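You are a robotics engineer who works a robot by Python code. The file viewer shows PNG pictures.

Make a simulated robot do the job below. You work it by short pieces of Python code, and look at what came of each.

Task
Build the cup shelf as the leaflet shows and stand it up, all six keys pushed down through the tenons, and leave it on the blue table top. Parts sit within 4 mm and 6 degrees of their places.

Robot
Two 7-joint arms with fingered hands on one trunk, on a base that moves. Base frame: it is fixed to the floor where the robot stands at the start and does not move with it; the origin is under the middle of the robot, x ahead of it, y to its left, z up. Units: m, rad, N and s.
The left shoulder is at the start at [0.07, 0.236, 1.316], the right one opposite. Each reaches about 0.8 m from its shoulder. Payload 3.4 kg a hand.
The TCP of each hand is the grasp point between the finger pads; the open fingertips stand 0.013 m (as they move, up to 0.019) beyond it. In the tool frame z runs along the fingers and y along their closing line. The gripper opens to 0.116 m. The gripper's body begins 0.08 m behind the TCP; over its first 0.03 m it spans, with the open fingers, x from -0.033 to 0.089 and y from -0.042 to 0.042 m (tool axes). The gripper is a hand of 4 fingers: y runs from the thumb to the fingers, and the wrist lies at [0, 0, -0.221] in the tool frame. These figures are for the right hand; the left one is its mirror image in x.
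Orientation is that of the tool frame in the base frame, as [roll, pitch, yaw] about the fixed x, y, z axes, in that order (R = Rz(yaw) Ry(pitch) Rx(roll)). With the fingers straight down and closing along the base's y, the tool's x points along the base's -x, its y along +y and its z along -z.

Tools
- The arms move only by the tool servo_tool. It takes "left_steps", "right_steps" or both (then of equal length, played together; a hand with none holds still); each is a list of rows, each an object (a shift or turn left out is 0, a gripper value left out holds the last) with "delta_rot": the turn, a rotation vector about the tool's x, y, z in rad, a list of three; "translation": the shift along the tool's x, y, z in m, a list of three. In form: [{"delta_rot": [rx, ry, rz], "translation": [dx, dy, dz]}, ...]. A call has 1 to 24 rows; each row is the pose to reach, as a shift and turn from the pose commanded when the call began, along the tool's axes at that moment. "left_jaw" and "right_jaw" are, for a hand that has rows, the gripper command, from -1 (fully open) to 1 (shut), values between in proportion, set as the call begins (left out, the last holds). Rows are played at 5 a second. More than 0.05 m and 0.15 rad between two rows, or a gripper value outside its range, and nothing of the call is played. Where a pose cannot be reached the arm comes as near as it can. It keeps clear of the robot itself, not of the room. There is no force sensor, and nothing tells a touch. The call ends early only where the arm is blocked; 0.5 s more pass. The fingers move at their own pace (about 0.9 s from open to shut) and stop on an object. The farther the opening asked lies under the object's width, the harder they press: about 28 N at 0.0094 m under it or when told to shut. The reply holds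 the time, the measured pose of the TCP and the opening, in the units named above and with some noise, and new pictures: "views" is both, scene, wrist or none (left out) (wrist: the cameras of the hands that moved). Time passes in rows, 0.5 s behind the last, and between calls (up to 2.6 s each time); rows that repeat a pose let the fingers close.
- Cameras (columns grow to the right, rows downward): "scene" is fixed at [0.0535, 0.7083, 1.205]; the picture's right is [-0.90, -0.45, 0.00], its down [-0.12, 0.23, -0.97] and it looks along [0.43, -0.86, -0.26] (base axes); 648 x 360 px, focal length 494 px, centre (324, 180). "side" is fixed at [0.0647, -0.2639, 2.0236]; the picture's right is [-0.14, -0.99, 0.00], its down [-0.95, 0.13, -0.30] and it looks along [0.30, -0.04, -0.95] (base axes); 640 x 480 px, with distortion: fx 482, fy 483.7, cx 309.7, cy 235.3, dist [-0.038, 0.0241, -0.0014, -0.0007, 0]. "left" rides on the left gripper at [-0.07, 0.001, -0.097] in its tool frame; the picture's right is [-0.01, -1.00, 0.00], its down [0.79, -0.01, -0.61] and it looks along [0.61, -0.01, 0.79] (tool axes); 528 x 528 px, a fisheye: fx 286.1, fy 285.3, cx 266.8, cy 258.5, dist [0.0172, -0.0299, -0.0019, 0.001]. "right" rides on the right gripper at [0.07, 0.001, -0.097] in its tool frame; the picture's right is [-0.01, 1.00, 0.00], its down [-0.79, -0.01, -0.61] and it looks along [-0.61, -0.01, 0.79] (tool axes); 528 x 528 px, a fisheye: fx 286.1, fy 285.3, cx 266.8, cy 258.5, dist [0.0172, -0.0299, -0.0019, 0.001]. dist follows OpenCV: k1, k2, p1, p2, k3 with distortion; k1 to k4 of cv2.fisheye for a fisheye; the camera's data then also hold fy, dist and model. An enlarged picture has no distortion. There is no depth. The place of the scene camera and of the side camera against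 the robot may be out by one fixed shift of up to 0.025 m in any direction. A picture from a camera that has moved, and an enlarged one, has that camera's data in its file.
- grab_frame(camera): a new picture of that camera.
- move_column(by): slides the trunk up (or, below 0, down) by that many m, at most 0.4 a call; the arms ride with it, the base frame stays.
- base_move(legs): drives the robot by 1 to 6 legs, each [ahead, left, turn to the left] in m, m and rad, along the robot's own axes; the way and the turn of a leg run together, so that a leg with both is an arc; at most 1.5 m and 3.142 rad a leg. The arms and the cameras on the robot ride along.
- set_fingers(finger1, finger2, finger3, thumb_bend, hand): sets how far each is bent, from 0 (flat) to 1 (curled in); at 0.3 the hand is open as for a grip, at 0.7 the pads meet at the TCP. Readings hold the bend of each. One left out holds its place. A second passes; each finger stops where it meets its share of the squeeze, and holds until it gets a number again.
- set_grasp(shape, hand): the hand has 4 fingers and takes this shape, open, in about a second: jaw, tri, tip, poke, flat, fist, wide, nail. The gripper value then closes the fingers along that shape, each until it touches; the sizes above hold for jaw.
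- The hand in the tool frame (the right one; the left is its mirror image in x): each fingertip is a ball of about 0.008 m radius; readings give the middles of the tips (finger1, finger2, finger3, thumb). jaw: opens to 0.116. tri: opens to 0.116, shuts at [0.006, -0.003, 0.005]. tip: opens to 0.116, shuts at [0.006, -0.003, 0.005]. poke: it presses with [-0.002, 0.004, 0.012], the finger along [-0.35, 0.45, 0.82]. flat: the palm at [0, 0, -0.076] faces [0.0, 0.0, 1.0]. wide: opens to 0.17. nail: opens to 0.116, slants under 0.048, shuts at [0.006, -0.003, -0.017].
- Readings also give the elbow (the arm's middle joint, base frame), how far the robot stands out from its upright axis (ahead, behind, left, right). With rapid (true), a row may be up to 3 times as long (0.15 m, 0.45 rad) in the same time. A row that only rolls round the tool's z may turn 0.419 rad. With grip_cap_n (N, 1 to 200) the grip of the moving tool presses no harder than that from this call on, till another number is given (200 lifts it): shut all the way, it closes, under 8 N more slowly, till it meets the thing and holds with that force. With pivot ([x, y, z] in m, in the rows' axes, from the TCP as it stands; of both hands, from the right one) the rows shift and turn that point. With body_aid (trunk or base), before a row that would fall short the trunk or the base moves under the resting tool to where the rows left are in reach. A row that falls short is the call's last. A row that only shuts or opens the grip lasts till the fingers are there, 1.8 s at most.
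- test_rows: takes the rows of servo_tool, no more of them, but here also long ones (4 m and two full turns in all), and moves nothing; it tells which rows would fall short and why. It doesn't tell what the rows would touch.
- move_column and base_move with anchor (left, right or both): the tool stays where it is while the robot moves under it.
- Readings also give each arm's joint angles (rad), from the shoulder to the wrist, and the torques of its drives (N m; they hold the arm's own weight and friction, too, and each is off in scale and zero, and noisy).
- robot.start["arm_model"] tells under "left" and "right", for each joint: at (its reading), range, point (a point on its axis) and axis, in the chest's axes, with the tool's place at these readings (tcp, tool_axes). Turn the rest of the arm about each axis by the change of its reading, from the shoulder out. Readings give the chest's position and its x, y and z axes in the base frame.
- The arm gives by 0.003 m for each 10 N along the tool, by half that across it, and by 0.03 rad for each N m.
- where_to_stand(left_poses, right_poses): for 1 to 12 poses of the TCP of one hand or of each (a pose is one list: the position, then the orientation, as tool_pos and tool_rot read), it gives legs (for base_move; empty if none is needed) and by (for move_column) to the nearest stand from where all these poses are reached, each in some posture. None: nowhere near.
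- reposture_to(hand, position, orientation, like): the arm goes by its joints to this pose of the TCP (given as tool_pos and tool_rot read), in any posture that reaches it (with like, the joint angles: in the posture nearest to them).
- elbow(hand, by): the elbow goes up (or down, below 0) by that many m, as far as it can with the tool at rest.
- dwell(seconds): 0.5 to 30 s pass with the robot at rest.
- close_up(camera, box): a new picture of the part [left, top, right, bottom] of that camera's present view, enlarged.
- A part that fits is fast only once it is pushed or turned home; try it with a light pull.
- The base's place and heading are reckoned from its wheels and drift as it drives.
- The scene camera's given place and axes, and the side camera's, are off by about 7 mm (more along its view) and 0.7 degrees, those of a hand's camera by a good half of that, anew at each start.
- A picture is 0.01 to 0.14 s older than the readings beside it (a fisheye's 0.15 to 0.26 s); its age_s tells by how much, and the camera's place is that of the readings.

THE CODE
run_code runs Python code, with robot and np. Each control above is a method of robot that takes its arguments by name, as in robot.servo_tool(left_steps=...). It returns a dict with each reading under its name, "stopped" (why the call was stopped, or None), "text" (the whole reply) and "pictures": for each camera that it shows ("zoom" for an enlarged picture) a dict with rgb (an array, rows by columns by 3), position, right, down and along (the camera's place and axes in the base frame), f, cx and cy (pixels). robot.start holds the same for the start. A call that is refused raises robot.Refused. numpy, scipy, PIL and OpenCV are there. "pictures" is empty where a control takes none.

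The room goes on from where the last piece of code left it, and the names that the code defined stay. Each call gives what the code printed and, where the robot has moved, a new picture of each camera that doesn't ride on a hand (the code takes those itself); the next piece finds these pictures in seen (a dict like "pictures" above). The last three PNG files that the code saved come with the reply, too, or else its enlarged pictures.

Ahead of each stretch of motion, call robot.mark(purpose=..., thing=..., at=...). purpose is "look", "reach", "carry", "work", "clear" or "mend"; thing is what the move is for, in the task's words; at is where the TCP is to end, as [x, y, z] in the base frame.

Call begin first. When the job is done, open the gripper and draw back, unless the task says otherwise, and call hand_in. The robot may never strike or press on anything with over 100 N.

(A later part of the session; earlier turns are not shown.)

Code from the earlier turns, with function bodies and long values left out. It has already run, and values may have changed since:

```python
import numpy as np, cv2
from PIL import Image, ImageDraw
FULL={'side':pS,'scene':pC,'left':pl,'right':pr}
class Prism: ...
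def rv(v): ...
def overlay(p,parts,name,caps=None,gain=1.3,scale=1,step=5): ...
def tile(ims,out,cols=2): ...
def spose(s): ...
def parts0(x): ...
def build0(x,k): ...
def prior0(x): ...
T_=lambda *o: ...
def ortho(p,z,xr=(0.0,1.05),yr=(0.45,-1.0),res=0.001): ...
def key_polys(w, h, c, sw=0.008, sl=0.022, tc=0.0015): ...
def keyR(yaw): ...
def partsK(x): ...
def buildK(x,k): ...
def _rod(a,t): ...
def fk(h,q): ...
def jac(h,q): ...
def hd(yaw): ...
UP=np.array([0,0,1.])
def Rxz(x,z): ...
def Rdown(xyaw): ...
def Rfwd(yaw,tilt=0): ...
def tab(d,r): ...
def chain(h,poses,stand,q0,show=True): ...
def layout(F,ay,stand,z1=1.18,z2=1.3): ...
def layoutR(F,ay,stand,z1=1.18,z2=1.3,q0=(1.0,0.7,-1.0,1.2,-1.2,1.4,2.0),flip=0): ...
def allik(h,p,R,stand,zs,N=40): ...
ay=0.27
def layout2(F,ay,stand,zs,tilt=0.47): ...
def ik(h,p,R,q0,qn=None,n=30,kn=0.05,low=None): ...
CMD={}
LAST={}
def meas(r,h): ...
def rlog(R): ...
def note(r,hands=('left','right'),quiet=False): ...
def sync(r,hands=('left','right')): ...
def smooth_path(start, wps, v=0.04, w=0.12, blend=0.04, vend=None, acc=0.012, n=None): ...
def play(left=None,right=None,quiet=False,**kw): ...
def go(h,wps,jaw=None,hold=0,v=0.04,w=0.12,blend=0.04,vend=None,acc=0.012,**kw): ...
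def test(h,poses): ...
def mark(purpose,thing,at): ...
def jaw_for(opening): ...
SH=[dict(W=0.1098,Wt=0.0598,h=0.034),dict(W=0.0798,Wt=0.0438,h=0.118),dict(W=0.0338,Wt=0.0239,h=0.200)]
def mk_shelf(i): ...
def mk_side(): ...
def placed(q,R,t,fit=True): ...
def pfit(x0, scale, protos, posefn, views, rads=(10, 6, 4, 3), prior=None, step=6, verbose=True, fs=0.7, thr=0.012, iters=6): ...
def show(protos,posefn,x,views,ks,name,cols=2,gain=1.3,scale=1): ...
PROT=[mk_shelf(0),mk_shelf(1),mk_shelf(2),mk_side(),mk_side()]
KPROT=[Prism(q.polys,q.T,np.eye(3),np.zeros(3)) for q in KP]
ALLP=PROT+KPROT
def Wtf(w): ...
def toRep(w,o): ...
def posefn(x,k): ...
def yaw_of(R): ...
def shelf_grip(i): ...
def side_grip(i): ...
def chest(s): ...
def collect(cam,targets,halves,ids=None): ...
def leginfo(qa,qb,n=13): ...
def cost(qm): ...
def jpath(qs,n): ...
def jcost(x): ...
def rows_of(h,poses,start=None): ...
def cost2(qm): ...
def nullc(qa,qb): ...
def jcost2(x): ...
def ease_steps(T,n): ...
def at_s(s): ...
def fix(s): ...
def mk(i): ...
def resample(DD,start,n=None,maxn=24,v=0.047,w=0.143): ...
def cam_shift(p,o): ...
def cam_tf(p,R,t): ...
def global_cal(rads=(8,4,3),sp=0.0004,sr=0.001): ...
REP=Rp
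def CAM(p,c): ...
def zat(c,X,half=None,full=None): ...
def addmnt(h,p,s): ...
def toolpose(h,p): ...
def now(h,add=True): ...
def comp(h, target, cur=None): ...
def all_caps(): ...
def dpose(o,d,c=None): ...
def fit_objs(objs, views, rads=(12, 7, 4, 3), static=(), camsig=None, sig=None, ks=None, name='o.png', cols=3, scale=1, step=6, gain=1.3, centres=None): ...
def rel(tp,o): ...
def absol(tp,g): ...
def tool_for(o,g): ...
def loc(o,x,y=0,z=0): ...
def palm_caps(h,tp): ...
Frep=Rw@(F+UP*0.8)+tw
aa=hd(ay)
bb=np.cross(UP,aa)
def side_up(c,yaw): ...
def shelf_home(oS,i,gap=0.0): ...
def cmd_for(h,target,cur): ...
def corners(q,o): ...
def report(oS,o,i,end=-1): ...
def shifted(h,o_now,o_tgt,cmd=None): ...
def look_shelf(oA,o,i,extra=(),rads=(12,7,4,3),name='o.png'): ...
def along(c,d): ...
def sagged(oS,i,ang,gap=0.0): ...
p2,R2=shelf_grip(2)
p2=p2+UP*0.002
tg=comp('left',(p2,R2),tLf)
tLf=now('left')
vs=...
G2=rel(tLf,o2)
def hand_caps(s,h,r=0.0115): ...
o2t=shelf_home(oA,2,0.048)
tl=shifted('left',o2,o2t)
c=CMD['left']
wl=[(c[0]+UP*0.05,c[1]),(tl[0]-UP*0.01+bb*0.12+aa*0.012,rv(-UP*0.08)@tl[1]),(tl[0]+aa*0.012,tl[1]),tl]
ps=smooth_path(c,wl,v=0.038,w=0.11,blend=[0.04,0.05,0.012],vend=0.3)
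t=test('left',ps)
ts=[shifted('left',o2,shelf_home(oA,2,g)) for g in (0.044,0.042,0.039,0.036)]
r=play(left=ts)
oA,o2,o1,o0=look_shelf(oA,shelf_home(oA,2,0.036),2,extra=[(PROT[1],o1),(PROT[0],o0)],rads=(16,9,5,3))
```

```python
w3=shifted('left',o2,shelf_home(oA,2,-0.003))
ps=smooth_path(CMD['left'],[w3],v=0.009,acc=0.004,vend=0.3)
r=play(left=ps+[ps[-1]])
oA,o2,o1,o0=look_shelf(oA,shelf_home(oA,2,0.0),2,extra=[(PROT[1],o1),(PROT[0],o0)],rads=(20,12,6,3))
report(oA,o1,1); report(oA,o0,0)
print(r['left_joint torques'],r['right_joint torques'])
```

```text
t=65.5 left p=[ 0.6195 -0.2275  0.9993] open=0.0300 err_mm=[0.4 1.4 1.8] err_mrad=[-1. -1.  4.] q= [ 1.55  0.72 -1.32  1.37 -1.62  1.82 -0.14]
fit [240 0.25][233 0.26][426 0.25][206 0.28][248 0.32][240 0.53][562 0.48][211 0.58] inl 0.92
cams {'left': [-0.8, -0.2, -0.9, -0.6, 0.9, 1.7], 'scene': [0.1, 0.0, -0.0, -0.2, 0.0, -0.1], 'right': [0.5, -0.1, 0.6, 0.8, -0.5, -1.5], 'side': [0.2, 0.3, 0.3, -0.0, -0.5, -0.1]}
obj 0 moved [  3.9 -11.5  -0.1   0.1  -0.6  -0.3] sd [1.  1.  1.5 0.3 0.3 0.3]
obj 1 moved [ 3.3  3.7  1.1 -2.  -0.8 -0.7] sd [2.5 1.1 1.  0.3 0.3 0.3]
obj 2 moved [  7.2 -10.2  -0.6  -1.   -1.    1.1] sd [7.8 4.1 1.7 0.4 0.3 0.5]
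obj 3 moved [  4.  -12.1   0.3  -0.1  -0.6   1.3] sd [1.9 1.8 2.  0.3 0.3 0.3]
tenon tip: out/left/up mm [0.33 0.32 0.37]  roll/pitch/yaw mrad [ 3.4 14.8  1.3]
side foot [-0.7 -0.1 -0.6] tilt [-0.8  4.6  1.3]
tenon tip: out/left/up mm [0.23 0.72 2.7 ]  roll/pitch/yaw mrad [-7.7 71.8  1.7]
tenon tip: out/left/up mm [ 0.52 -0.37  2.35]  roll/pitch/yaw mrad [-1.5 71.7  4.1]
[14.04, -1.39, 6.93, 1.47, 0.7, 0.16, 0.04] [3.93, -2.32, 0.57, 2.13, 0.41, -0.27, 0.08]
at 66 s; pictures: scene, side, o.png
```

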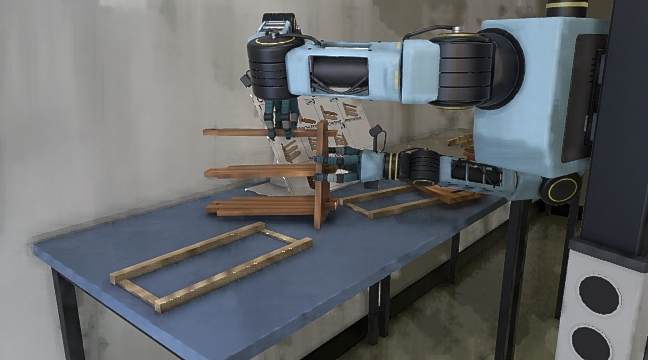

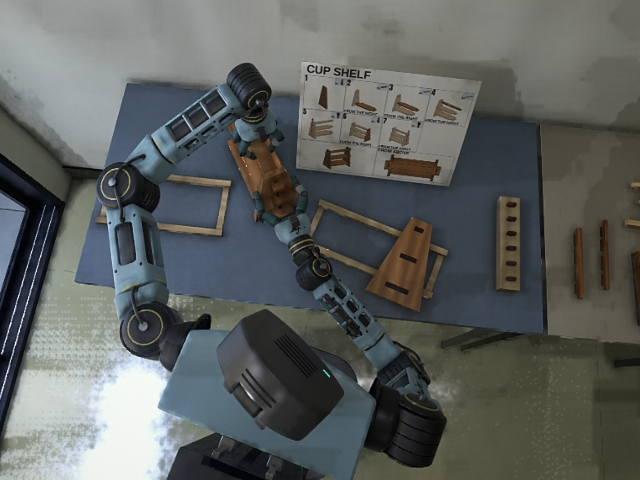

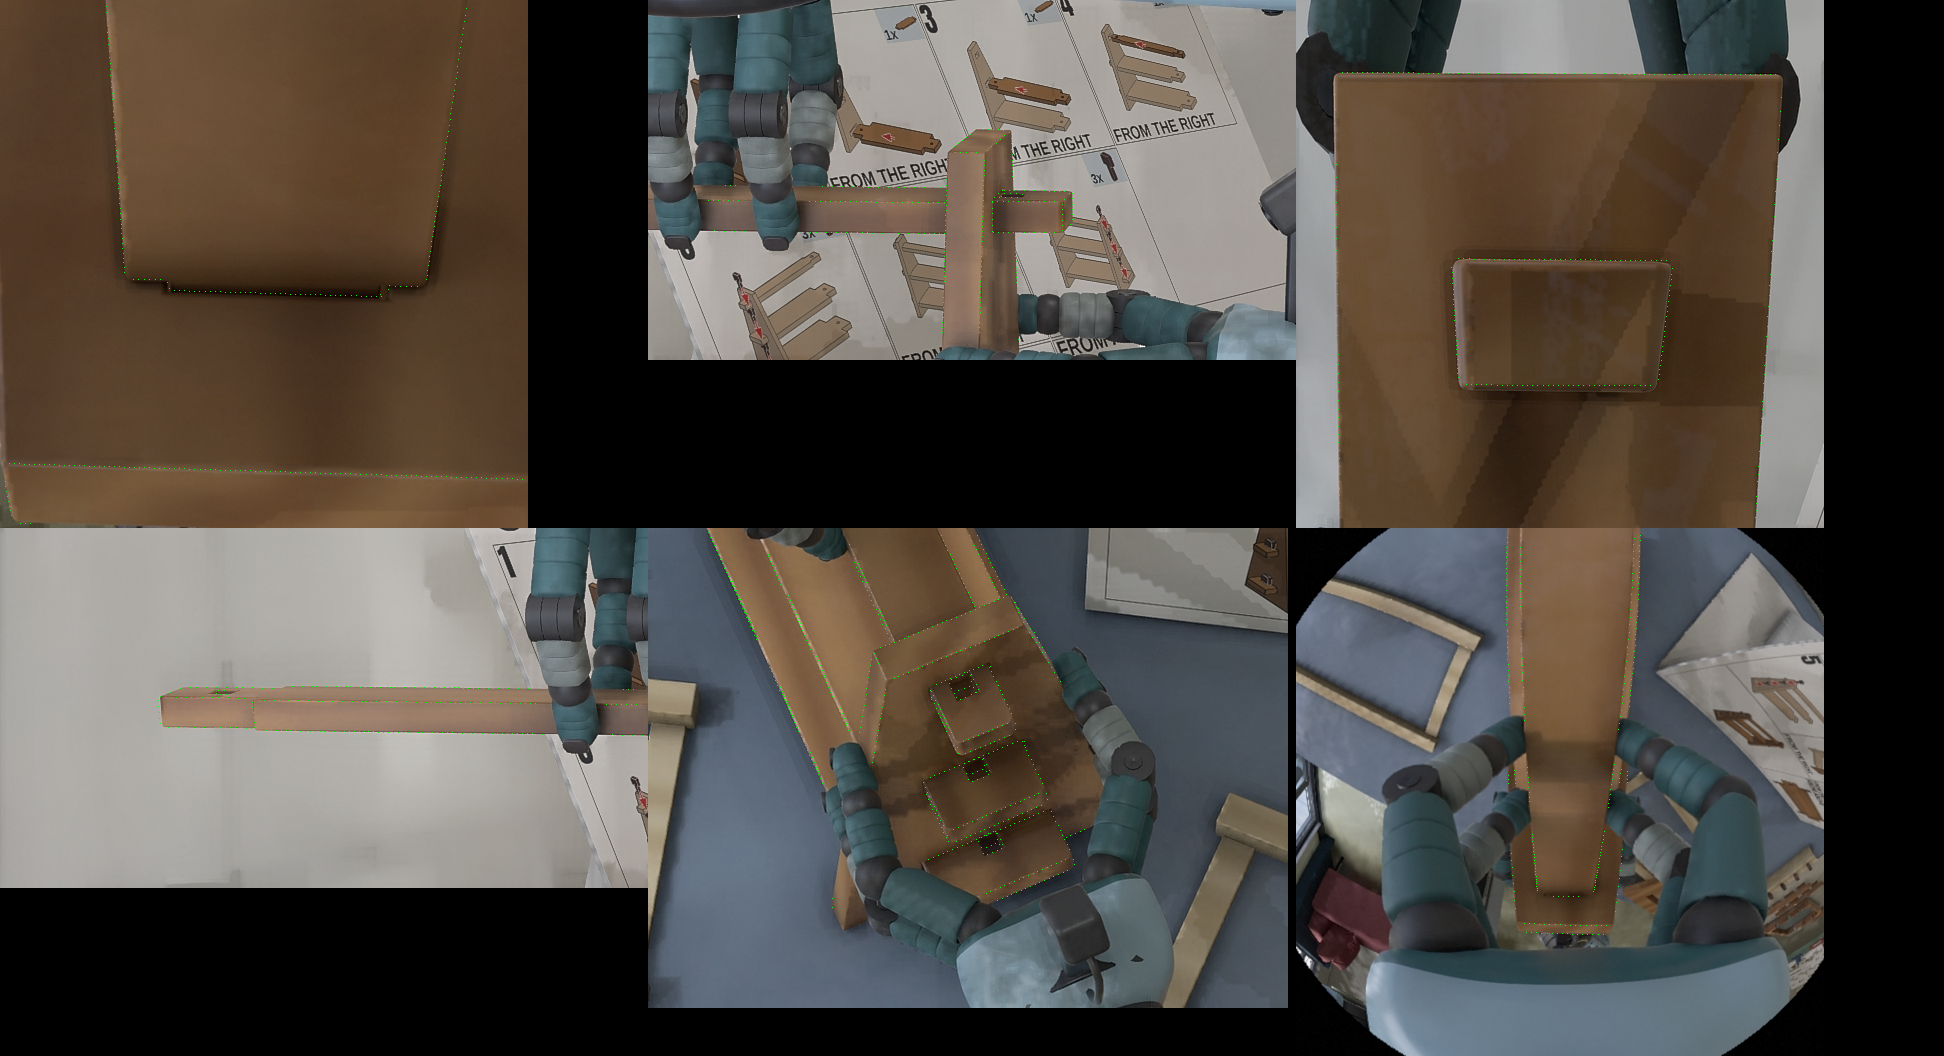

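```python
mark('clear','first side panel',CMD['right'][0])
cL=CMD['left']; cR=CMD['right']
r=play(left=[(cL[0]-UP*0.0012,cL[1])]*4,right=[(cR[0]+UP*0.001,cR[1])]+[(cR[0]+UP*0.002,cR[1])]*3,right_jaw=-1)
oA,o2,o1,o0=look_shelf(oA,o2,2,extra=[(PROT[1],o1),(PROT[0],o0)],rads=(20,12,6,3))
report(oA,o1,1); report(oA,o0,0)
print(r['left_joint torques'],r['right_joint torques'])
```

```text
t=66.6 left p=[ 0.6194 -0.2277  1.0001] open=0.0300 err_mm=[0.3 1.2 3.8] err_mrad=[-4.  2.  1.] q= [ 1.55  0.72 -1.32  1.37 -1.62  1.82 -0.14]
t=66.6 right p=[ 0.528  -0.2504  0.9311] open=0.1164 err_mm=[-3.1  0.5 -0.1] err_mrad=[-0.  2.  4.] q= [ 0.32  0.11 -1.06  1.72 -0.72 -0.38  2.59]
fit [250 0.31][247 0.34][438 0.31][214 0.17][248 0.31][276 0.45][604 0.43][204 0.64] inl 0.92
cams {'left': [-0.6, -0.1, -0.9, -0.3, 0.6, 0.8], 'scene': [0.0, 0.1, -0.1, -0.2, 0.1, -0.1], 'right': [0.9, -0.1, 0.8, 0.7, -0.9, -0.6], 'side': [-0.3, 0.1, 0.2, -0.2, 0.2, -0.1]}
obj 0 moved [-1.2  0.3 -1.  -0.3  0.5  0.2] sd [0.9 0.9 1.5 0.3 0.3 0.3]
obj 1 moved [-4.4  8.4 -1.8 -0.1  0.5 -0.8] sd [2.4 1.1 1.1 0.3 0.3 0.3]
obj 2 moved [ 2.5  2.  -1.  -0.2  0.5 -0.1] sd [7.8 4.1 1.7 0.3 0.3 0.5]
obj 3 moved [-1.   1.6 -0.7 -0.3  0.4  0.1] sd [1.9 1.8 2.  0.3 0.3 0.3]
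tenon tip: out/left/up mm [0.5  0.3  0.82]  roll/pitch/yaw mrad [ 2.5 23.4  0.5]
side foot [-1.   0.4 -0.5] tilt [-2.   4.9  0.2]
tenon tip: out/left/up mm [0.3  0.65 2.61]  roll/pitch/yaw mrad [-3.7 72.5  1.9]
tenon tip: out/left/up mm [ 0.52 -0.37  2.52]  roll/pitch/yaw mrad [-1.  72.9  4.4]
[13.89, -1.31, 6.7, 0.92, 0.29, -0.03, 0.04] [7.04, -4.52, 2.13, 6.0, -0.21, 0.47, 0.0]
at 67 s; pictures: scene, side, o.png
```

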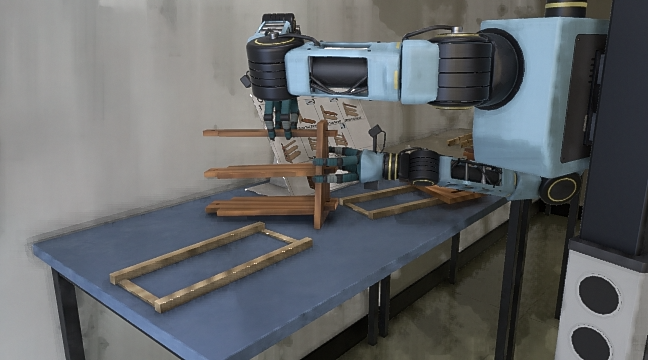

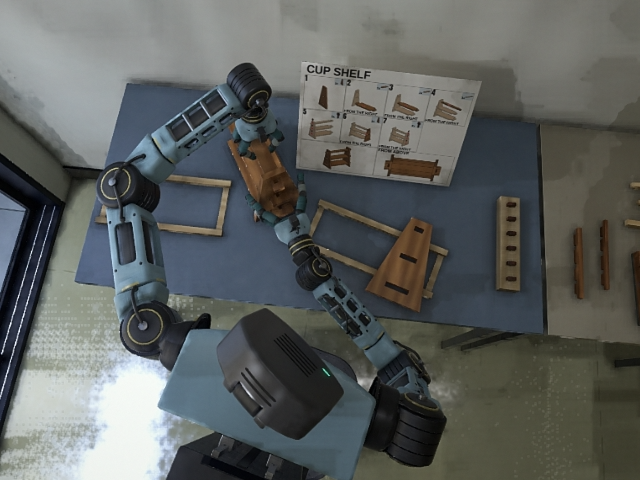

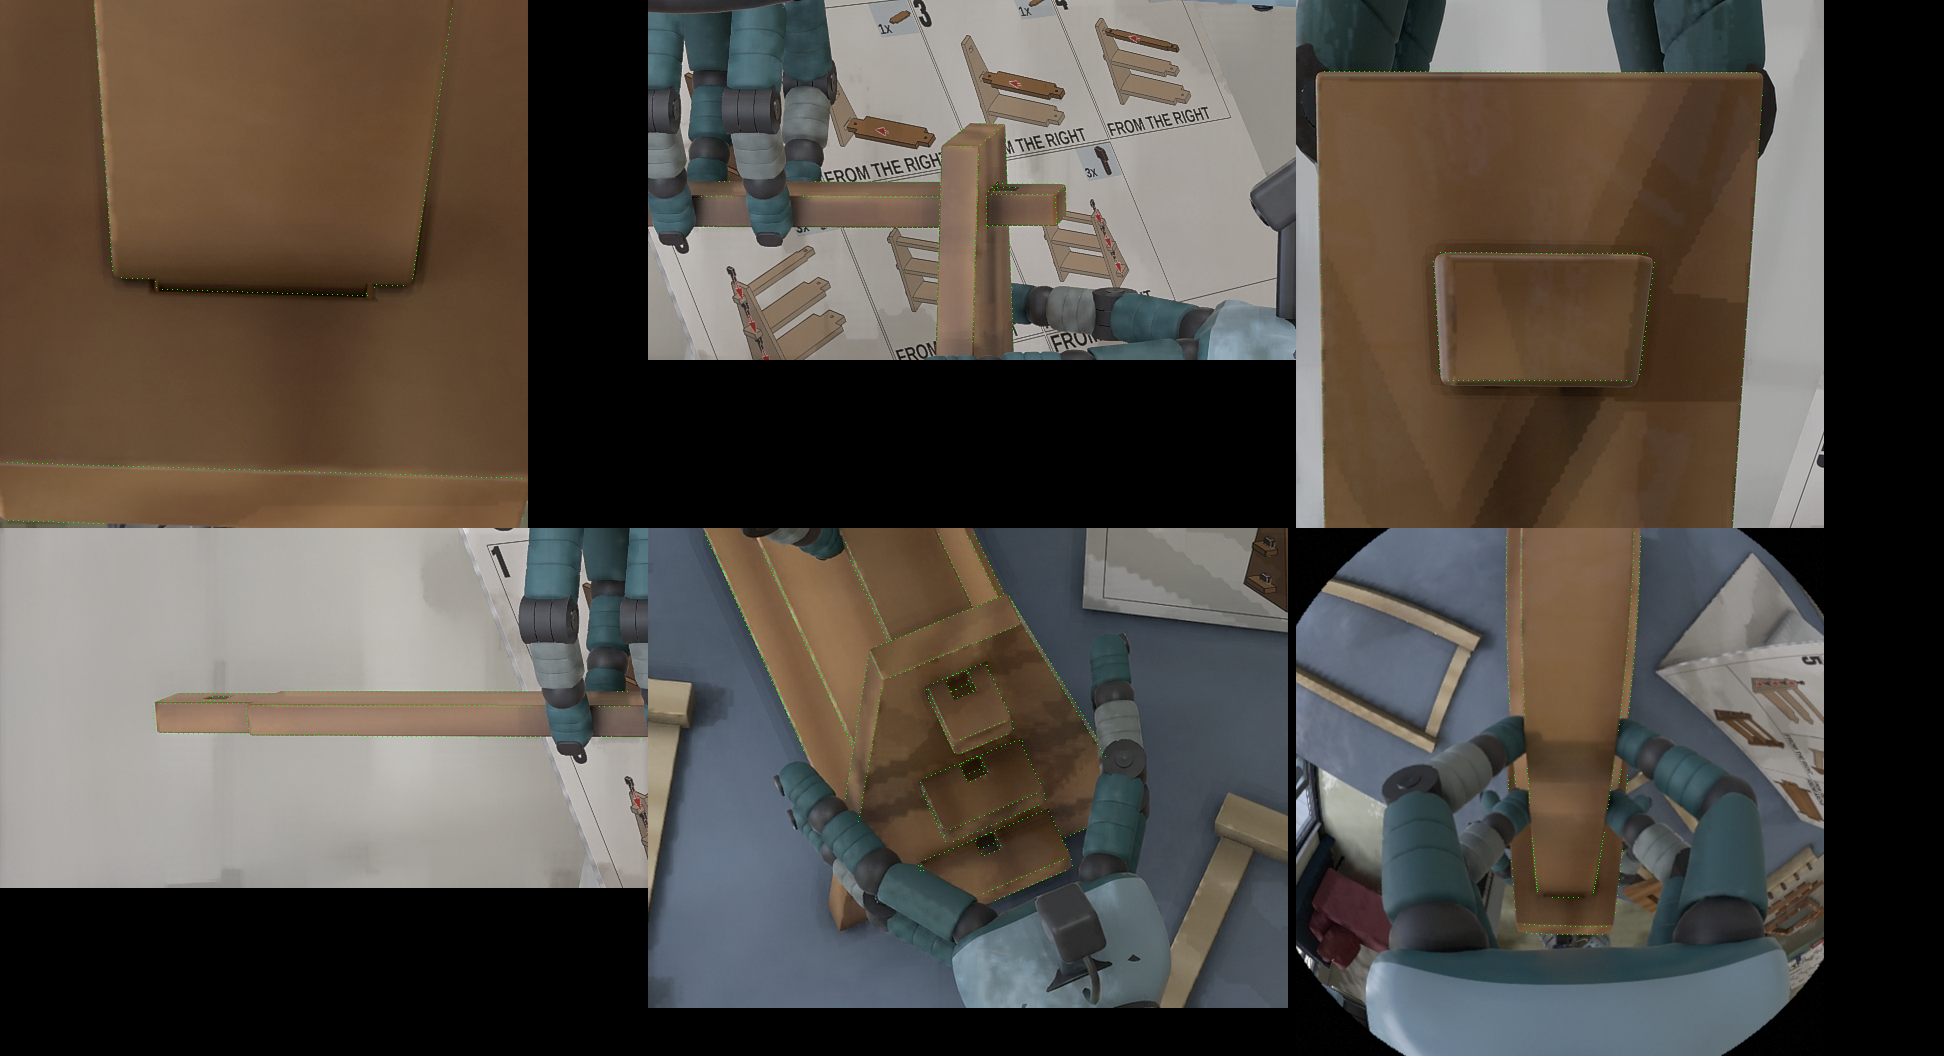

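```python
PHI=0.52; PINCH=np.array([0.007,-0.002,0.005])
KR=[REP[5+i][1] for i in range(6)]; KY=np.arctan2(REP[5][0][1,2],REP[5][0][0,2]); print(KY,KR[0],KR[5])
def pin(X,yaw,phi=PHI): R=Rfwd(yaw,phi); return np.asarray(X)-R@PINCH,R
def kpre(i,up=0.0,back=0.0): return pin(KR[i]+UP*(0.009+up)-hd(KY)*(0.004+back),KY)
def kins(j,up=0.0,back=0.0): return pin(loc(oA,SH[j]['h']+0.006+0.009+up,0,0.007+0.009+back),ay)
c=CMD['right']
def trip(i,j,mid):
    return [mid,kpre(i,0.04,0.01),kpre(i),kpre(i,0.06),mid,kins(j,0.04,0.05),kins(j)]
st=[(c[0]-aa*0.065+UP*0.005,Rfwd(ay,0.15))]
for name,mid in [('straight',(np.array([0.37,-0.54,0.93]),Rfwd(0.0,PHI))),('bulge',(np.array([0.44,-0.58,0.95]),Rfwd(-0.2,PHI))),('bulge yaw left',(np.array([0.44,-0.55,0.95]),Rfwd(0.2,PHI))),('steep',(np.array([0.40,-0.56,0.94]),Rfwd(-0.1,0.9)))]:
    print(name); t=robot.test_rows(right_steps=rows_of('right',st+trip(0,2,mid)+[kins(2,0.02,0.06)]+trip(1,1,mid))); print('  ',t['text'].split('\n')[0])
```

```text
-0.2819372418696368 [ 0.2462 -0.7986  0.8298] [ 0.4384 -0.8543  0.8298]
straight
   every row is in reach
bulge
   every row is in reach
bulge yaw left
   every row is in reach
steep
   every row is in reach
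at 67 s; pictures: scene, side
```

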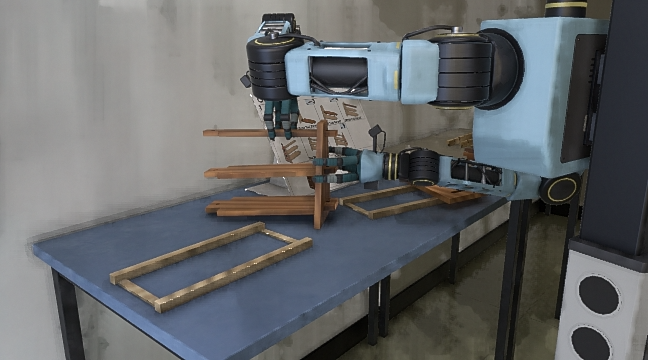

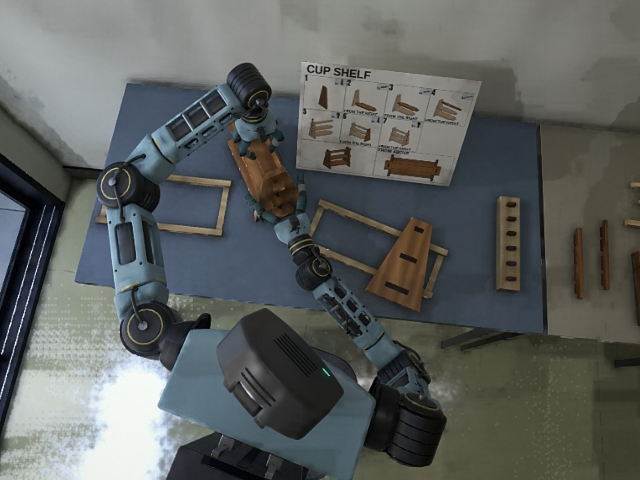

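```python
tR=now('right'); 
def off(h,cur=None):
    p,R=cur or now(h,False); return CMD[h][0]-p,R.T@CMD[h][1]
def cmdpose(t,o): return t[0]+o[0],t[1]@o[1]
oR=off('right',tR); print(oR[0],rlog(oR[1]))
MID=(np.array([0.41,-0.56,0.94]),Rfwd(-0.05,PHI))
wl=[(c[0]-aa*0.07+UP*0.005,Rfwd(ay,0.15)),MID,cmdpose(kpre(0,0.06,0.0),oR),cmdpose(kpre(0,0.028,0.008),oR)]
ps=smooth_path(c,wl,v=0.042,w=0.11,blend=[0.03,0.12,0.03],vend=0.5); print(len(ps))
t=test('right',ps)
if 'every row' in t['text']:
    mark('reach','first key',kpre(0)[0])
    r=play(right=ps); print(r['right_elbow'])
    r=robot.set_grasp(shape='tip',hand='right'); note(r,('right',)); print(r['right_shape'],r['right_bend'],r['right_fingertips'])
    tR=now('right')
    z=zat('right',KR[0]+UP*0.008,half=50); zs=zat('side',KR[1],half=70)
    tile([overlay(CAM(FULL['right'],'right'),[placed(q,*o) for q,o in zip(ALLP[5:],REP[5:])],None),overlay(CAM(z,'right'),[placed(q,*o) for q,o in zip(ALLP[5:],REP[5:])],None,gain=1.8),Image.fromarray(zs['rgb'])],'o.png',3)
```

```text
[ 0.0036 -0.0012  0.0008] [-0.0035  0.005  -0.0003]
21
every row is in reach
right fingertips at the last pose, as now bent (base frame): [[0.222, -0.864, 0.877], [0.204, -0.858, 0.844], [0.241, -0.731, 0.844], [0.26, -0.735, 0.877]]
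t=72.0 right p=[ 0.227  -0.7949  0.8638] open=0.1164 err_mm=[-3.2  1.3 -0.3] err_mrad=[ 1. -3. -3.] q= [ 1.64  1.83 -2.21  1.95 -0.06  0.03  2.94]
[-0.196, -0.6319, 1.1269]
t=73.0 right p=[ 0.2274 -0.796   0.8632] open=0.1164 err_mm=[-2.8  0.2 -0.9] err_mrad=[ 2. -3. -2.] q= [ 1.65  1.83 -2.22  1.95 -0.06  0.03  2.94]
tip [0.3, 0.3, 0.3, 0.24] [[0.0195, 0.0657, 0.0049], [-0.0198, 0.0658, 0.0049], [-0.0189, -0.066, 0.0052], [0.0191, -0.0666, 0.0048]]
at 73 s; pictures: scene, side, o.png
```

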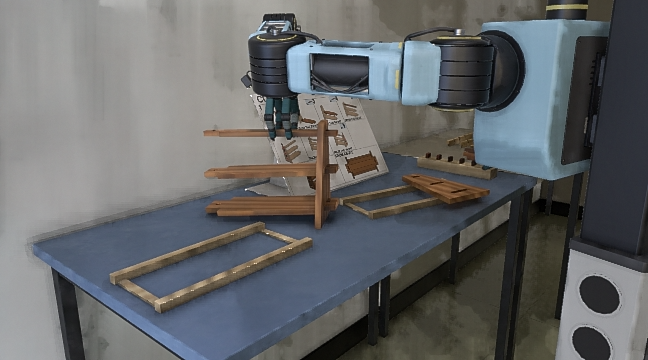

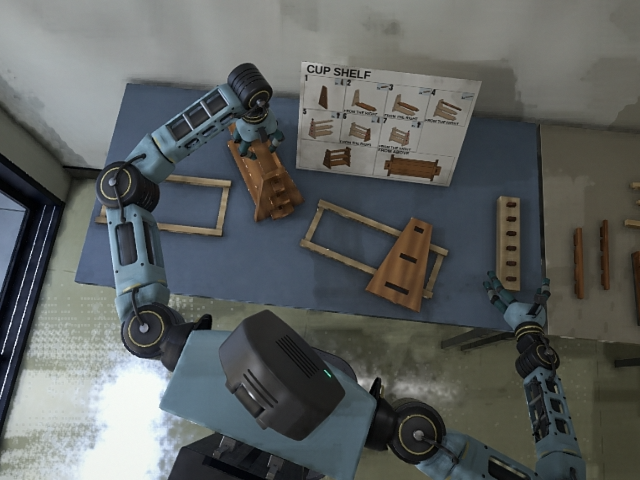

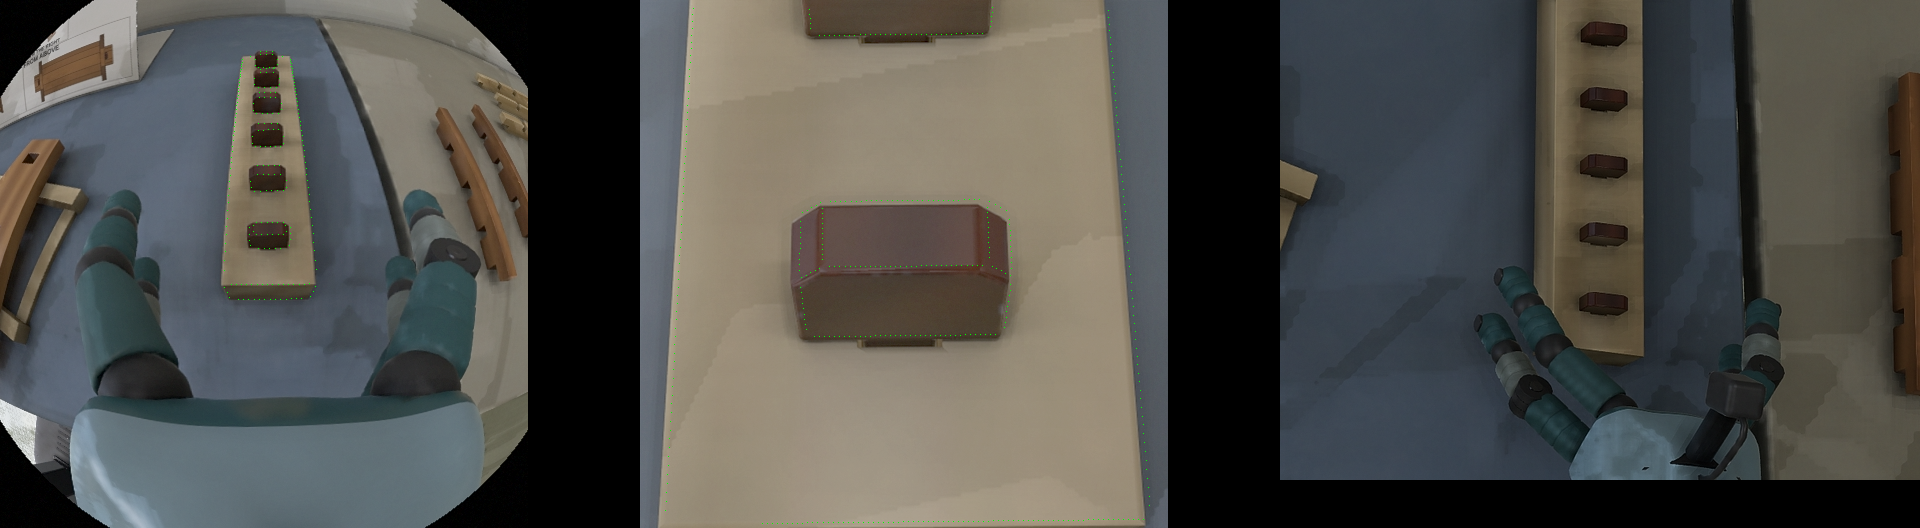

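```python
tg=comp('right',kpre(0,0.012,0.003),tR)
r=go('right',[tg],jaw=jaw_for(0.034),v=0.006,acc=0.004,hold=2)
print(r['right_opening'],r['right_bend'],r['right_fingertips'])
tR=now('right')
z=zat('right',KR[0]+UP*0.008,half=60); zs=zat('side',KR[0],half=54)
tile([Image.fromarray(FULL['right']['rgb']),overlay(CAM(z,'right'),[placed(q,*o) for q,o in zip(ALLP[5:],REP[5:])],None,gain=1.8),Image.fromarray(zs['rgb'])],'o.png',3)
```

```text
t=74.7 right p=[ 0.2336 -0.7972  0.8478] open=0.0319 err_mm=[-0.8 -0.2 -0.9] err_mrad=[-1.  2.  2.] q= [ 1.82  1.81 -2.4   1.9  -0.05  0.03  2.9 ]
0.0319 [0.71, 0.55, 0.54, 0.62] [[0.0196, 0.0096, -0.0015], [-0.0193, 0.0289, 0.005], [-0.019, -0.031, 0.0038], [0.0183, -0.0135, 0.0011]]
at 75 s; pictures: scene, side, o.png
```

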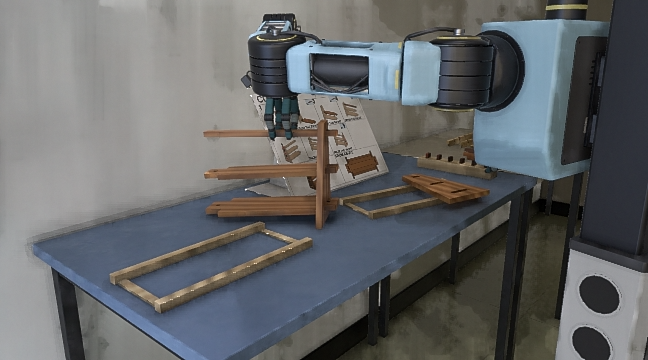

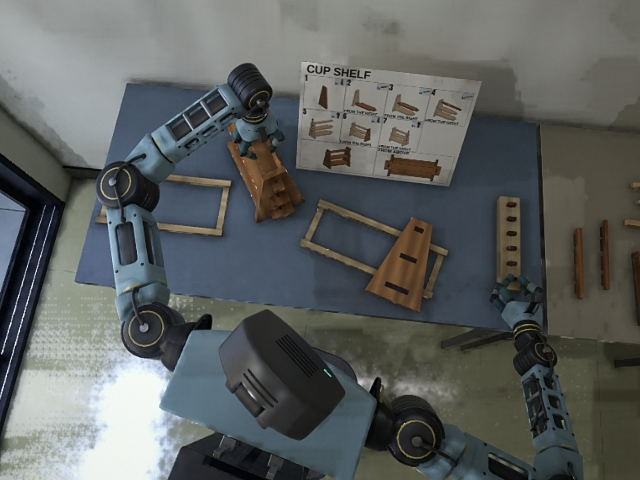

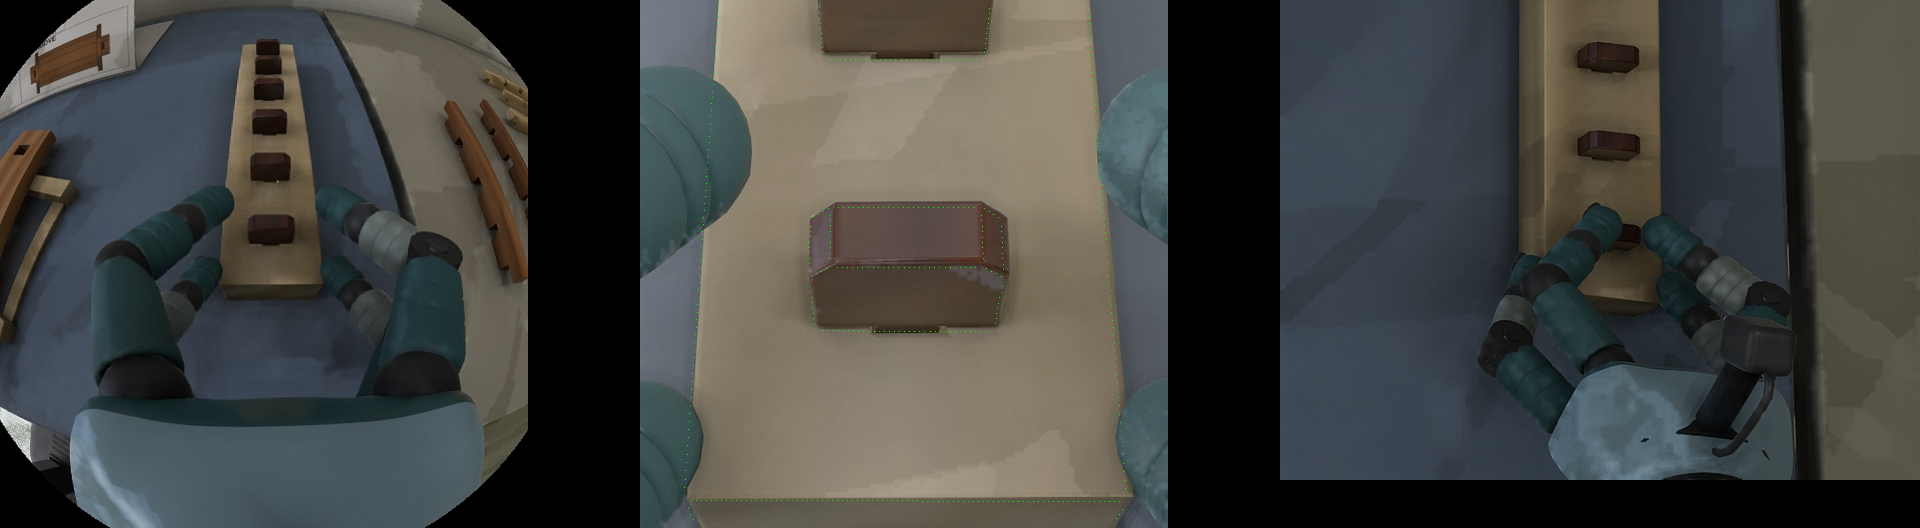

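```python
mark('mend','first key',kpre(0)[0])
r=robot.set_grasp(shape='wide',hand='right'); note(r,('right',)); print(r['right_shape'],r['right_bend'],r['right_fingertips'])
mark('reach','first key',kpre(0)[0])
r=robot.set_fingers(finger1=0.57,thumb_bend=0.57,hand='right'); note(r,('right',)); print(r['right_shape'],r['right_bend'],r['right_fingertips'])
tR=now('right')
z=zat('right',KR[0]+UP*0.008,half=70); zs=zat('side',KR[0],half=70)
tile([Image.fromarray(FULL['right']['rgb']),overlay(CAM(z,'right'),[placed(q,*o) for q,o in zip(ALLP[5:],REP[5:])],None,gain=1.8),overlay(CAM(zs,'side'),[placed(q,*o) for q,o in zip(ALLP[5:],REP[5:])],None)],'o.png',3)
```

```text
t=75.6 right p=[ 0.2331 -0.7972  0.8481] open=0.1681 err_mm=[-1.3 -0.2 -0.6] err_mrad=[-1. -1.  2.] q= [ 1.82  1.81 -2.4   1.9  -0.05  0.03  2.9 ]
wide [0.01, 0.0, 0.0, 0.04] [[0.0189, 0.0923, -0.0107], [-0.0185, 0.0921, -0.012], [-0.0191, -0.0916, -0.0114], [0.0193, -0.0929, -0.0119]]
t=77.1 right p=[ 0.2332 -0.7973  0.848 ] open=0.0627 err_mm=[-1.2 -0.3 -0.7] err_mrad=[-1.  1.  1.] q= [ 1.82  1.81 -2.4   1.9  -0.05  0.03  2.9 ]
fingers [0.41, 0.0, 0.0, 0.56] [[0.0191, 0.0497, 0.0096], [-0.0179, 0.0944, -0.0131], [-0.0191, -0.0916, -0.0114], [0.0191, -0.0283, 0.0052]]
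at 77 s; pictures: scene, side, o.png
```

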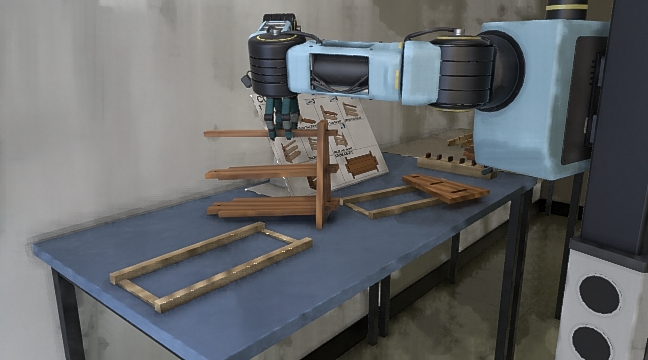

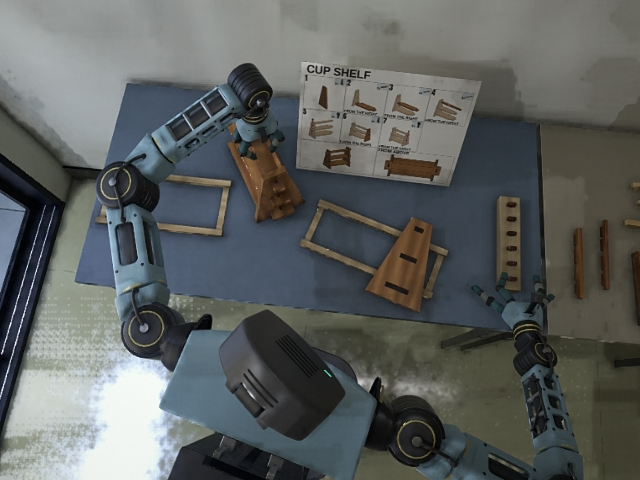

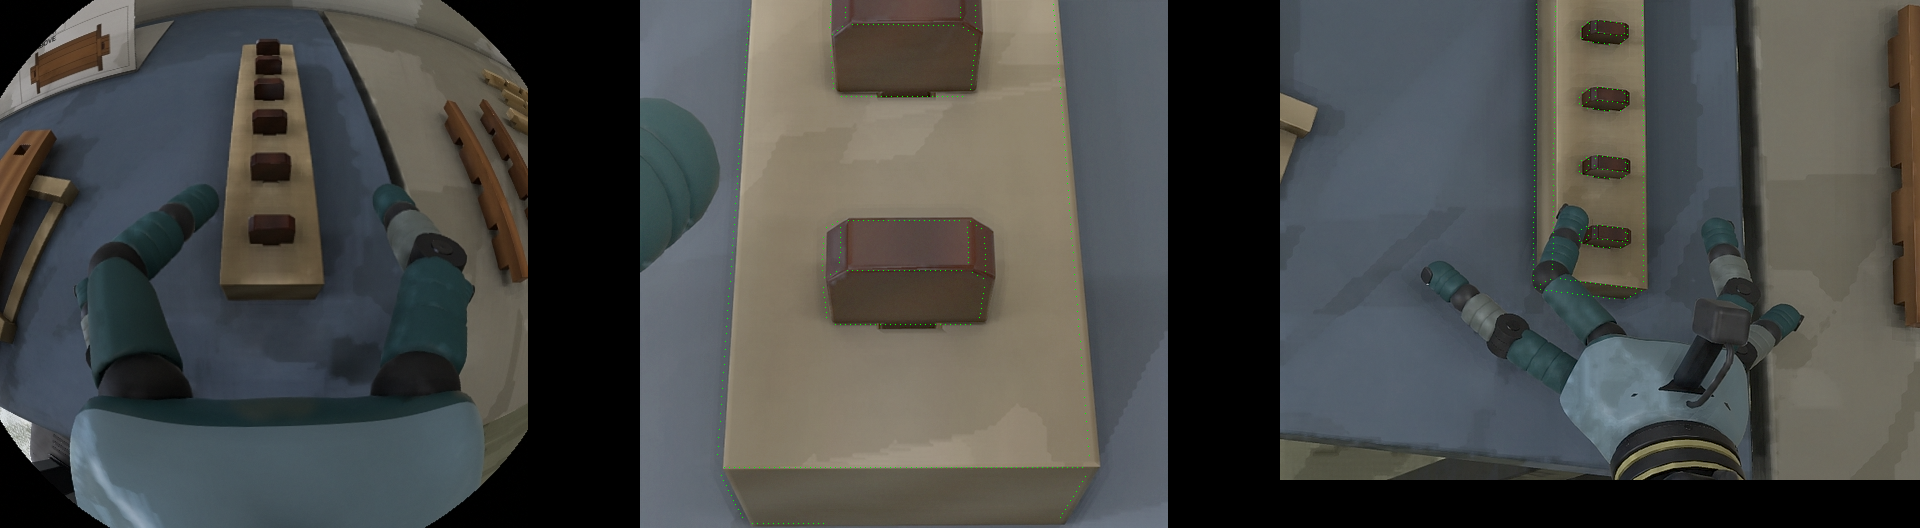

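```python
HEAD=Prism([np.array([[-0.0109,0],[0.0109,0],[0.0109,0.013],[0.0082,0.0158],[-0.0082,0.0158],[-0.0109,0.013]])],0.0077,np.eye(3),np.zeros(3))
BLOCK=KPROT[6]
def fit_key_in_block(i,name='o.png'):
    tR=now('right')
    vs=[('right',zat('right',KR[i]+UP*0.008,half=48)),('right',zat('right',KR[i]+hd(KY)*0.03,half=110)),('side',zat('side',KR[min(i+1,5)]))]
    rest=list(range(i,6))
    objs=[(BLOCK,REP[11])]+[(HEAD,REP[5+j]) for j in rest]
    sig=[np.array([0.002,0.002,0.01,0.002,0.002,0.0003])]+[np.array([0.003,0.003,0.03,0.002,0.002,0.0004])]*len(rest)
    out=fit_objs(objs,vs,rads=(14,8,4,3),sig=sig,camsig=0.0005,name=name,gain=1.8,step=5)
    return tR,out
tR,out=fit_key_in_block(0)
oK=out[1]
def tips(h,tp=None):
    p,R=tp or meas(LAST,h); return p+np.array(LAST[h+'_fingertips'])@R.T
print(oK[1]-KR[0],(tips('right',tR)[[0,3]]-oK[1])@oK[0])
```

```text
fit [248 0.42][507 0.26][360 0.17] inl 0.9
cams {'right': [-0.1, -0.6, 0.0, 0.2, -0.3, -1.0], 'side': [-0.1, -0.1, -0.2, -0.1, 0.5, -0.2]}
obj 0 moved [ 0.6  1.3  7.6 -0.3 -0.3  0.1] sd [1.8 1.5 1.  0.3 0.3 0.2]
obj 1 moved [-0.3 -0.  11.  -0.5 -0.9  0.4] sd [2.8 2.4 4.1 0.3 0.4 0.3]
obj 2 moved [-0.1 -0.  14.5 -0.4 -0.7  0.2] sd [ 3.   3.  17.7  0.4  0.4  0.3]
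obj 3 moved [-0.1 -0.  12.1 -0.2 -0.5  0. ] sd [ 3.   3.  19.8  0.4  0.4  0.3]
obj 4 moved [-0.1 -0.  11.2 -0.1 -0.3 -0. ] sd [ 3.   3.  20.7  0.4  0.4  0.3]
obj 5 moved [-0.  -0.   0.  -0.3  0.  -0. ] sd [ 3.   3.  29.4  0.9  0.6  0.4]
obj 6 moved [0. 0. 0. 0. 0. 0.] sd [ 3.   3.  30.   2.   2.   0.4]
[-0.0005 -0.0009  0.0004] [[-0.0508  0.0303  0.0039]
 [ 0.0272  0.0322  0.0006]]
at 77 s; pictures: o.png
```

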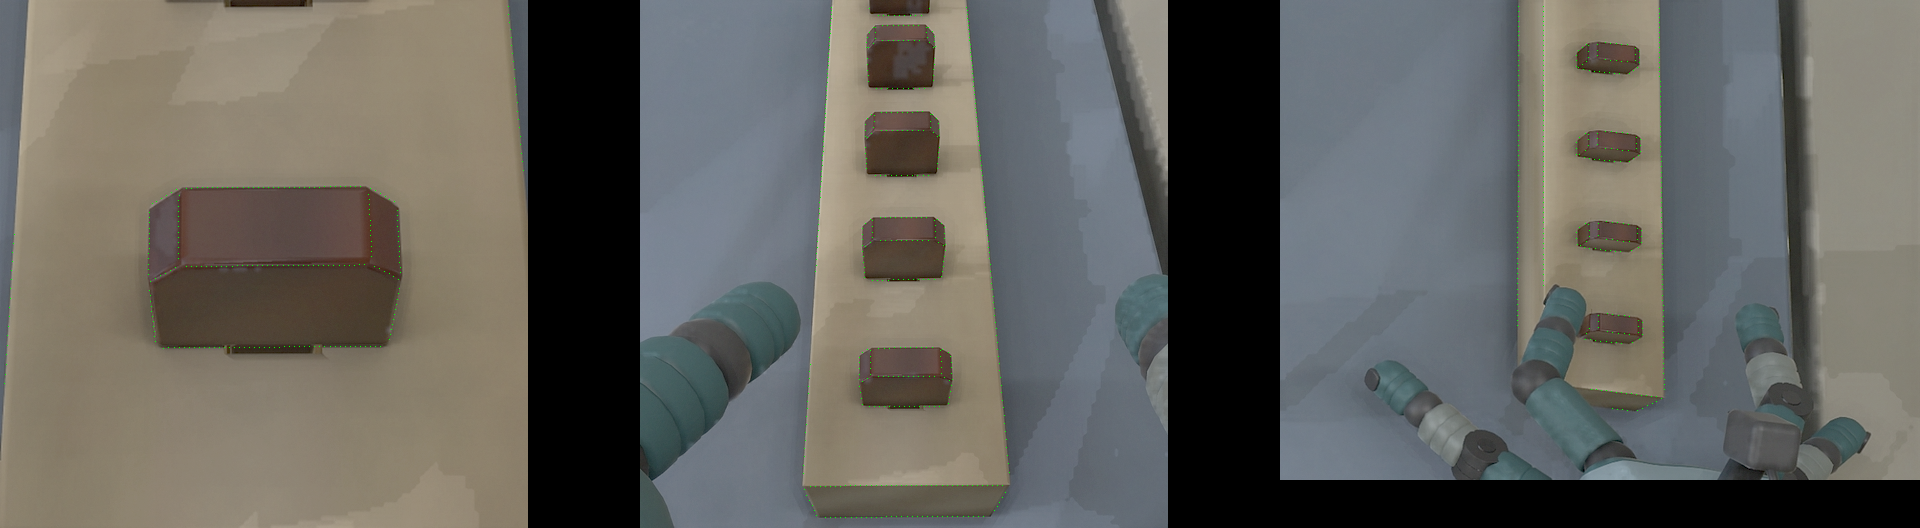

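```python
_fit_src=None
def fit_objs(objs,views,rads=(12,7,4,3),static=(),camsig=None,sig=None,ks=None,name='o.png',cols=3,scale=1,step=6,gain=1.3,centres=None,quiet=False,thr=0.012):
    global SHIFT
    protos=[o[0] for o in objs]+[o[0] for o in static]; n=len(objs); cn=[]
    for c,z in views:
        if c not in cn: cn.append(c)
    base=[CAM(z,c) for c,z in views]; caps=all_caps(); cen=centres or [o[1][1] for o in objs]
    piv=np.mean(cen,0)
    def posefn(x,k):
        i=6*n+6*cn.index(views[k][0]); d=x[i:i+6]; Rd=rv(d[:3])
        return [dpose(objs[j][1],x[6*j:6*j+6],cen[j]) for j in range(n)]+[o[1] for o in static],cam_tf(base[k],Rd,piv-Rd@piv+d[3:]),caps
    s=np.r_[np.concatenate(sig) if sig is not None else np.tile([0.05]*3+[0.01]*3,n),np.concatenate([[0.001]*3+[(camsig or 0.0003)*(1.5 if c in('left','right') else 0.6)]*3 for c in cn])]
    x,sd=pfit(np.zeros(len(s)),1e-3,protos,posefn,[v[1] for v in views],rads=rads,prior=lambda x:2*x/s,step=step,thr=thr)
    if name: show(protos,posefn,x,[v[1] for v in views],ks or range(len(views)),name,cols,gain,scale)
    SHIFT={}
    for i,c in enumerate(cn):
        d=x[6*n+6*i:6*n+6*i+6]; Rd=rv(d[:3]); SHIFT[c]=(Rd,piv-Rd@piv+d[3:])
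    print('cams',{c:np.round(x[6*n+6*i+3:6*n+6*i+6]*1000,1).tolist() for i,c in enumerate(cn)})
    if not quiet:
        for j in range(n): print('obj',j,'moved',np.round(x[6*j:6*j+6]*1000,1),'sd',np.round(sd[6*j:6*j+6]*2000,1))
    return posefn(x,0)[0][:n]
def seen_tool(h):
    p,R=toolpose(h,FULL[h]); Rd,t=SHIFT[h]; return Rd@p+t,Rd@R
def fit_key_in_block(i,name='o.png'):
    now('right')
    vs=[('right',zat('right',KR[i]+UP*0.008,half=48)),('right',zat('right',KR[i]+hd(KY)*0.02,half=110)),('side',zat('side',KR[min(i+1,5)]))]
    rest=list(range(i,min(i+3,6)))
    objs=[(BLOCK,REP[11])]+[(HEAD,REP[5+j]) for j in rest]
    sig=[np.array([0.002,0.002,0.01,0.002,0.002,0.0003])]+[np.array([0.003,0.003,0.03,0.002,0.002,0.0003])]*len(rest)
    out=fit_objs(objs,vs,rads=(12,7,4,3),sig=sig,camsig=0.0005,name=name,gain=1.8,step=5,quiet=True)
    REP[11]=out[0]
    for j,o in zip(rest,out[1:]): REP[5+j]=o; KR[j]=o[1]
    tp=seen_tool('right'); print('tips in key frame (across,up,fwd) mm',np.round((tips('right',tp)[[0,3]]-out[1][1])@out[1][0]*1000,1).tolist())
    return tp,out[1]
tR,oK=fit_key_in_block(0,None)
PINCH=np.array([0.019,0,0.005]); OFFS=0.0042; HP=0.0098
def key_grip(oK,up=0.0):
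    yaw=np.arctan2(oK[0][1,2],oK[0][0,2]); return pin(oK[1]+UP*(HP+up)-hd(yaw)*OFFS,yaw)
tg=comp('right',key_grip(oK),tR)
r=go('right',[tg],v=0.008,acc=0.004,vend=0.5,grip_cap_n=10); print(r['right_bend'],r['right_fingertips'])
r=robot.set_fingers(finger1=0.6,thumb_bend=0.6,hand='right'); note(r,('right',)); print(r['right_shape'],r['right_bend'],r['right_fingertips'])
tR,oK=fit_key_in_block(0)
```

```text
fit [248 0.41][428 0.29][322 0.16] inl 0.89
cams {'right': [0.3, -0.8, -1.1], 'side': [-0.0, 0.2, -0.1]}
tips in key frame (across,up,fwd) mm [[-51.1, 29.3, 4.1], [26.9, 31.2, 0.9]]
t=78.8 right p=[ 0.2282 -0.7934  0.8262] open=0.0564 err_mm=[-2.1  1.1 -0.9] err_mrad=[ 2. -1.  2.] q= [ 1.94  1.79 -2.57  1.85  0.75  0.08  2.08]
[0.45, 0.0, 0.0, 0.56] [[0.0184, 0.0433, 0.0094], [-0.0179, 0.0944, -0.0131], [-0.0191, -0.0916, -0.0114], [0.0191, -0.0283, 0.0052]]
t=80.0 right p=[ 0.2283 -0.7935  0.8263] open=0.0412 err_mm=[-2.   1.  -0.8] err_mrad=[ 2. -1.  2.] q= [ 1.94  1.79 -2.57  1.85  0.74  0.08  2.08]
fingers [0.51, 0.0, 0.0, 0.61] [[0.0195, 0.0339, 0.0088], [-0.0179, 0.0944, -0.0131], [-0.0191, -0.0916, -0.0114], [0.0185, -0.0217, 0.0044]]
fit [280 0.34][452 0.17][341 0.17] inl 0.88
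cams {'right': [0.3, -0.9, -1.1], 'side': [-0.1, 0.1, -0.1]}
tips in key frame (across,up,fwd) mm [[-33.6, 8.6, -0.3], [22.0, 10.0, -4.6]]
at 80 s; pictures: scene, side, o.png
```

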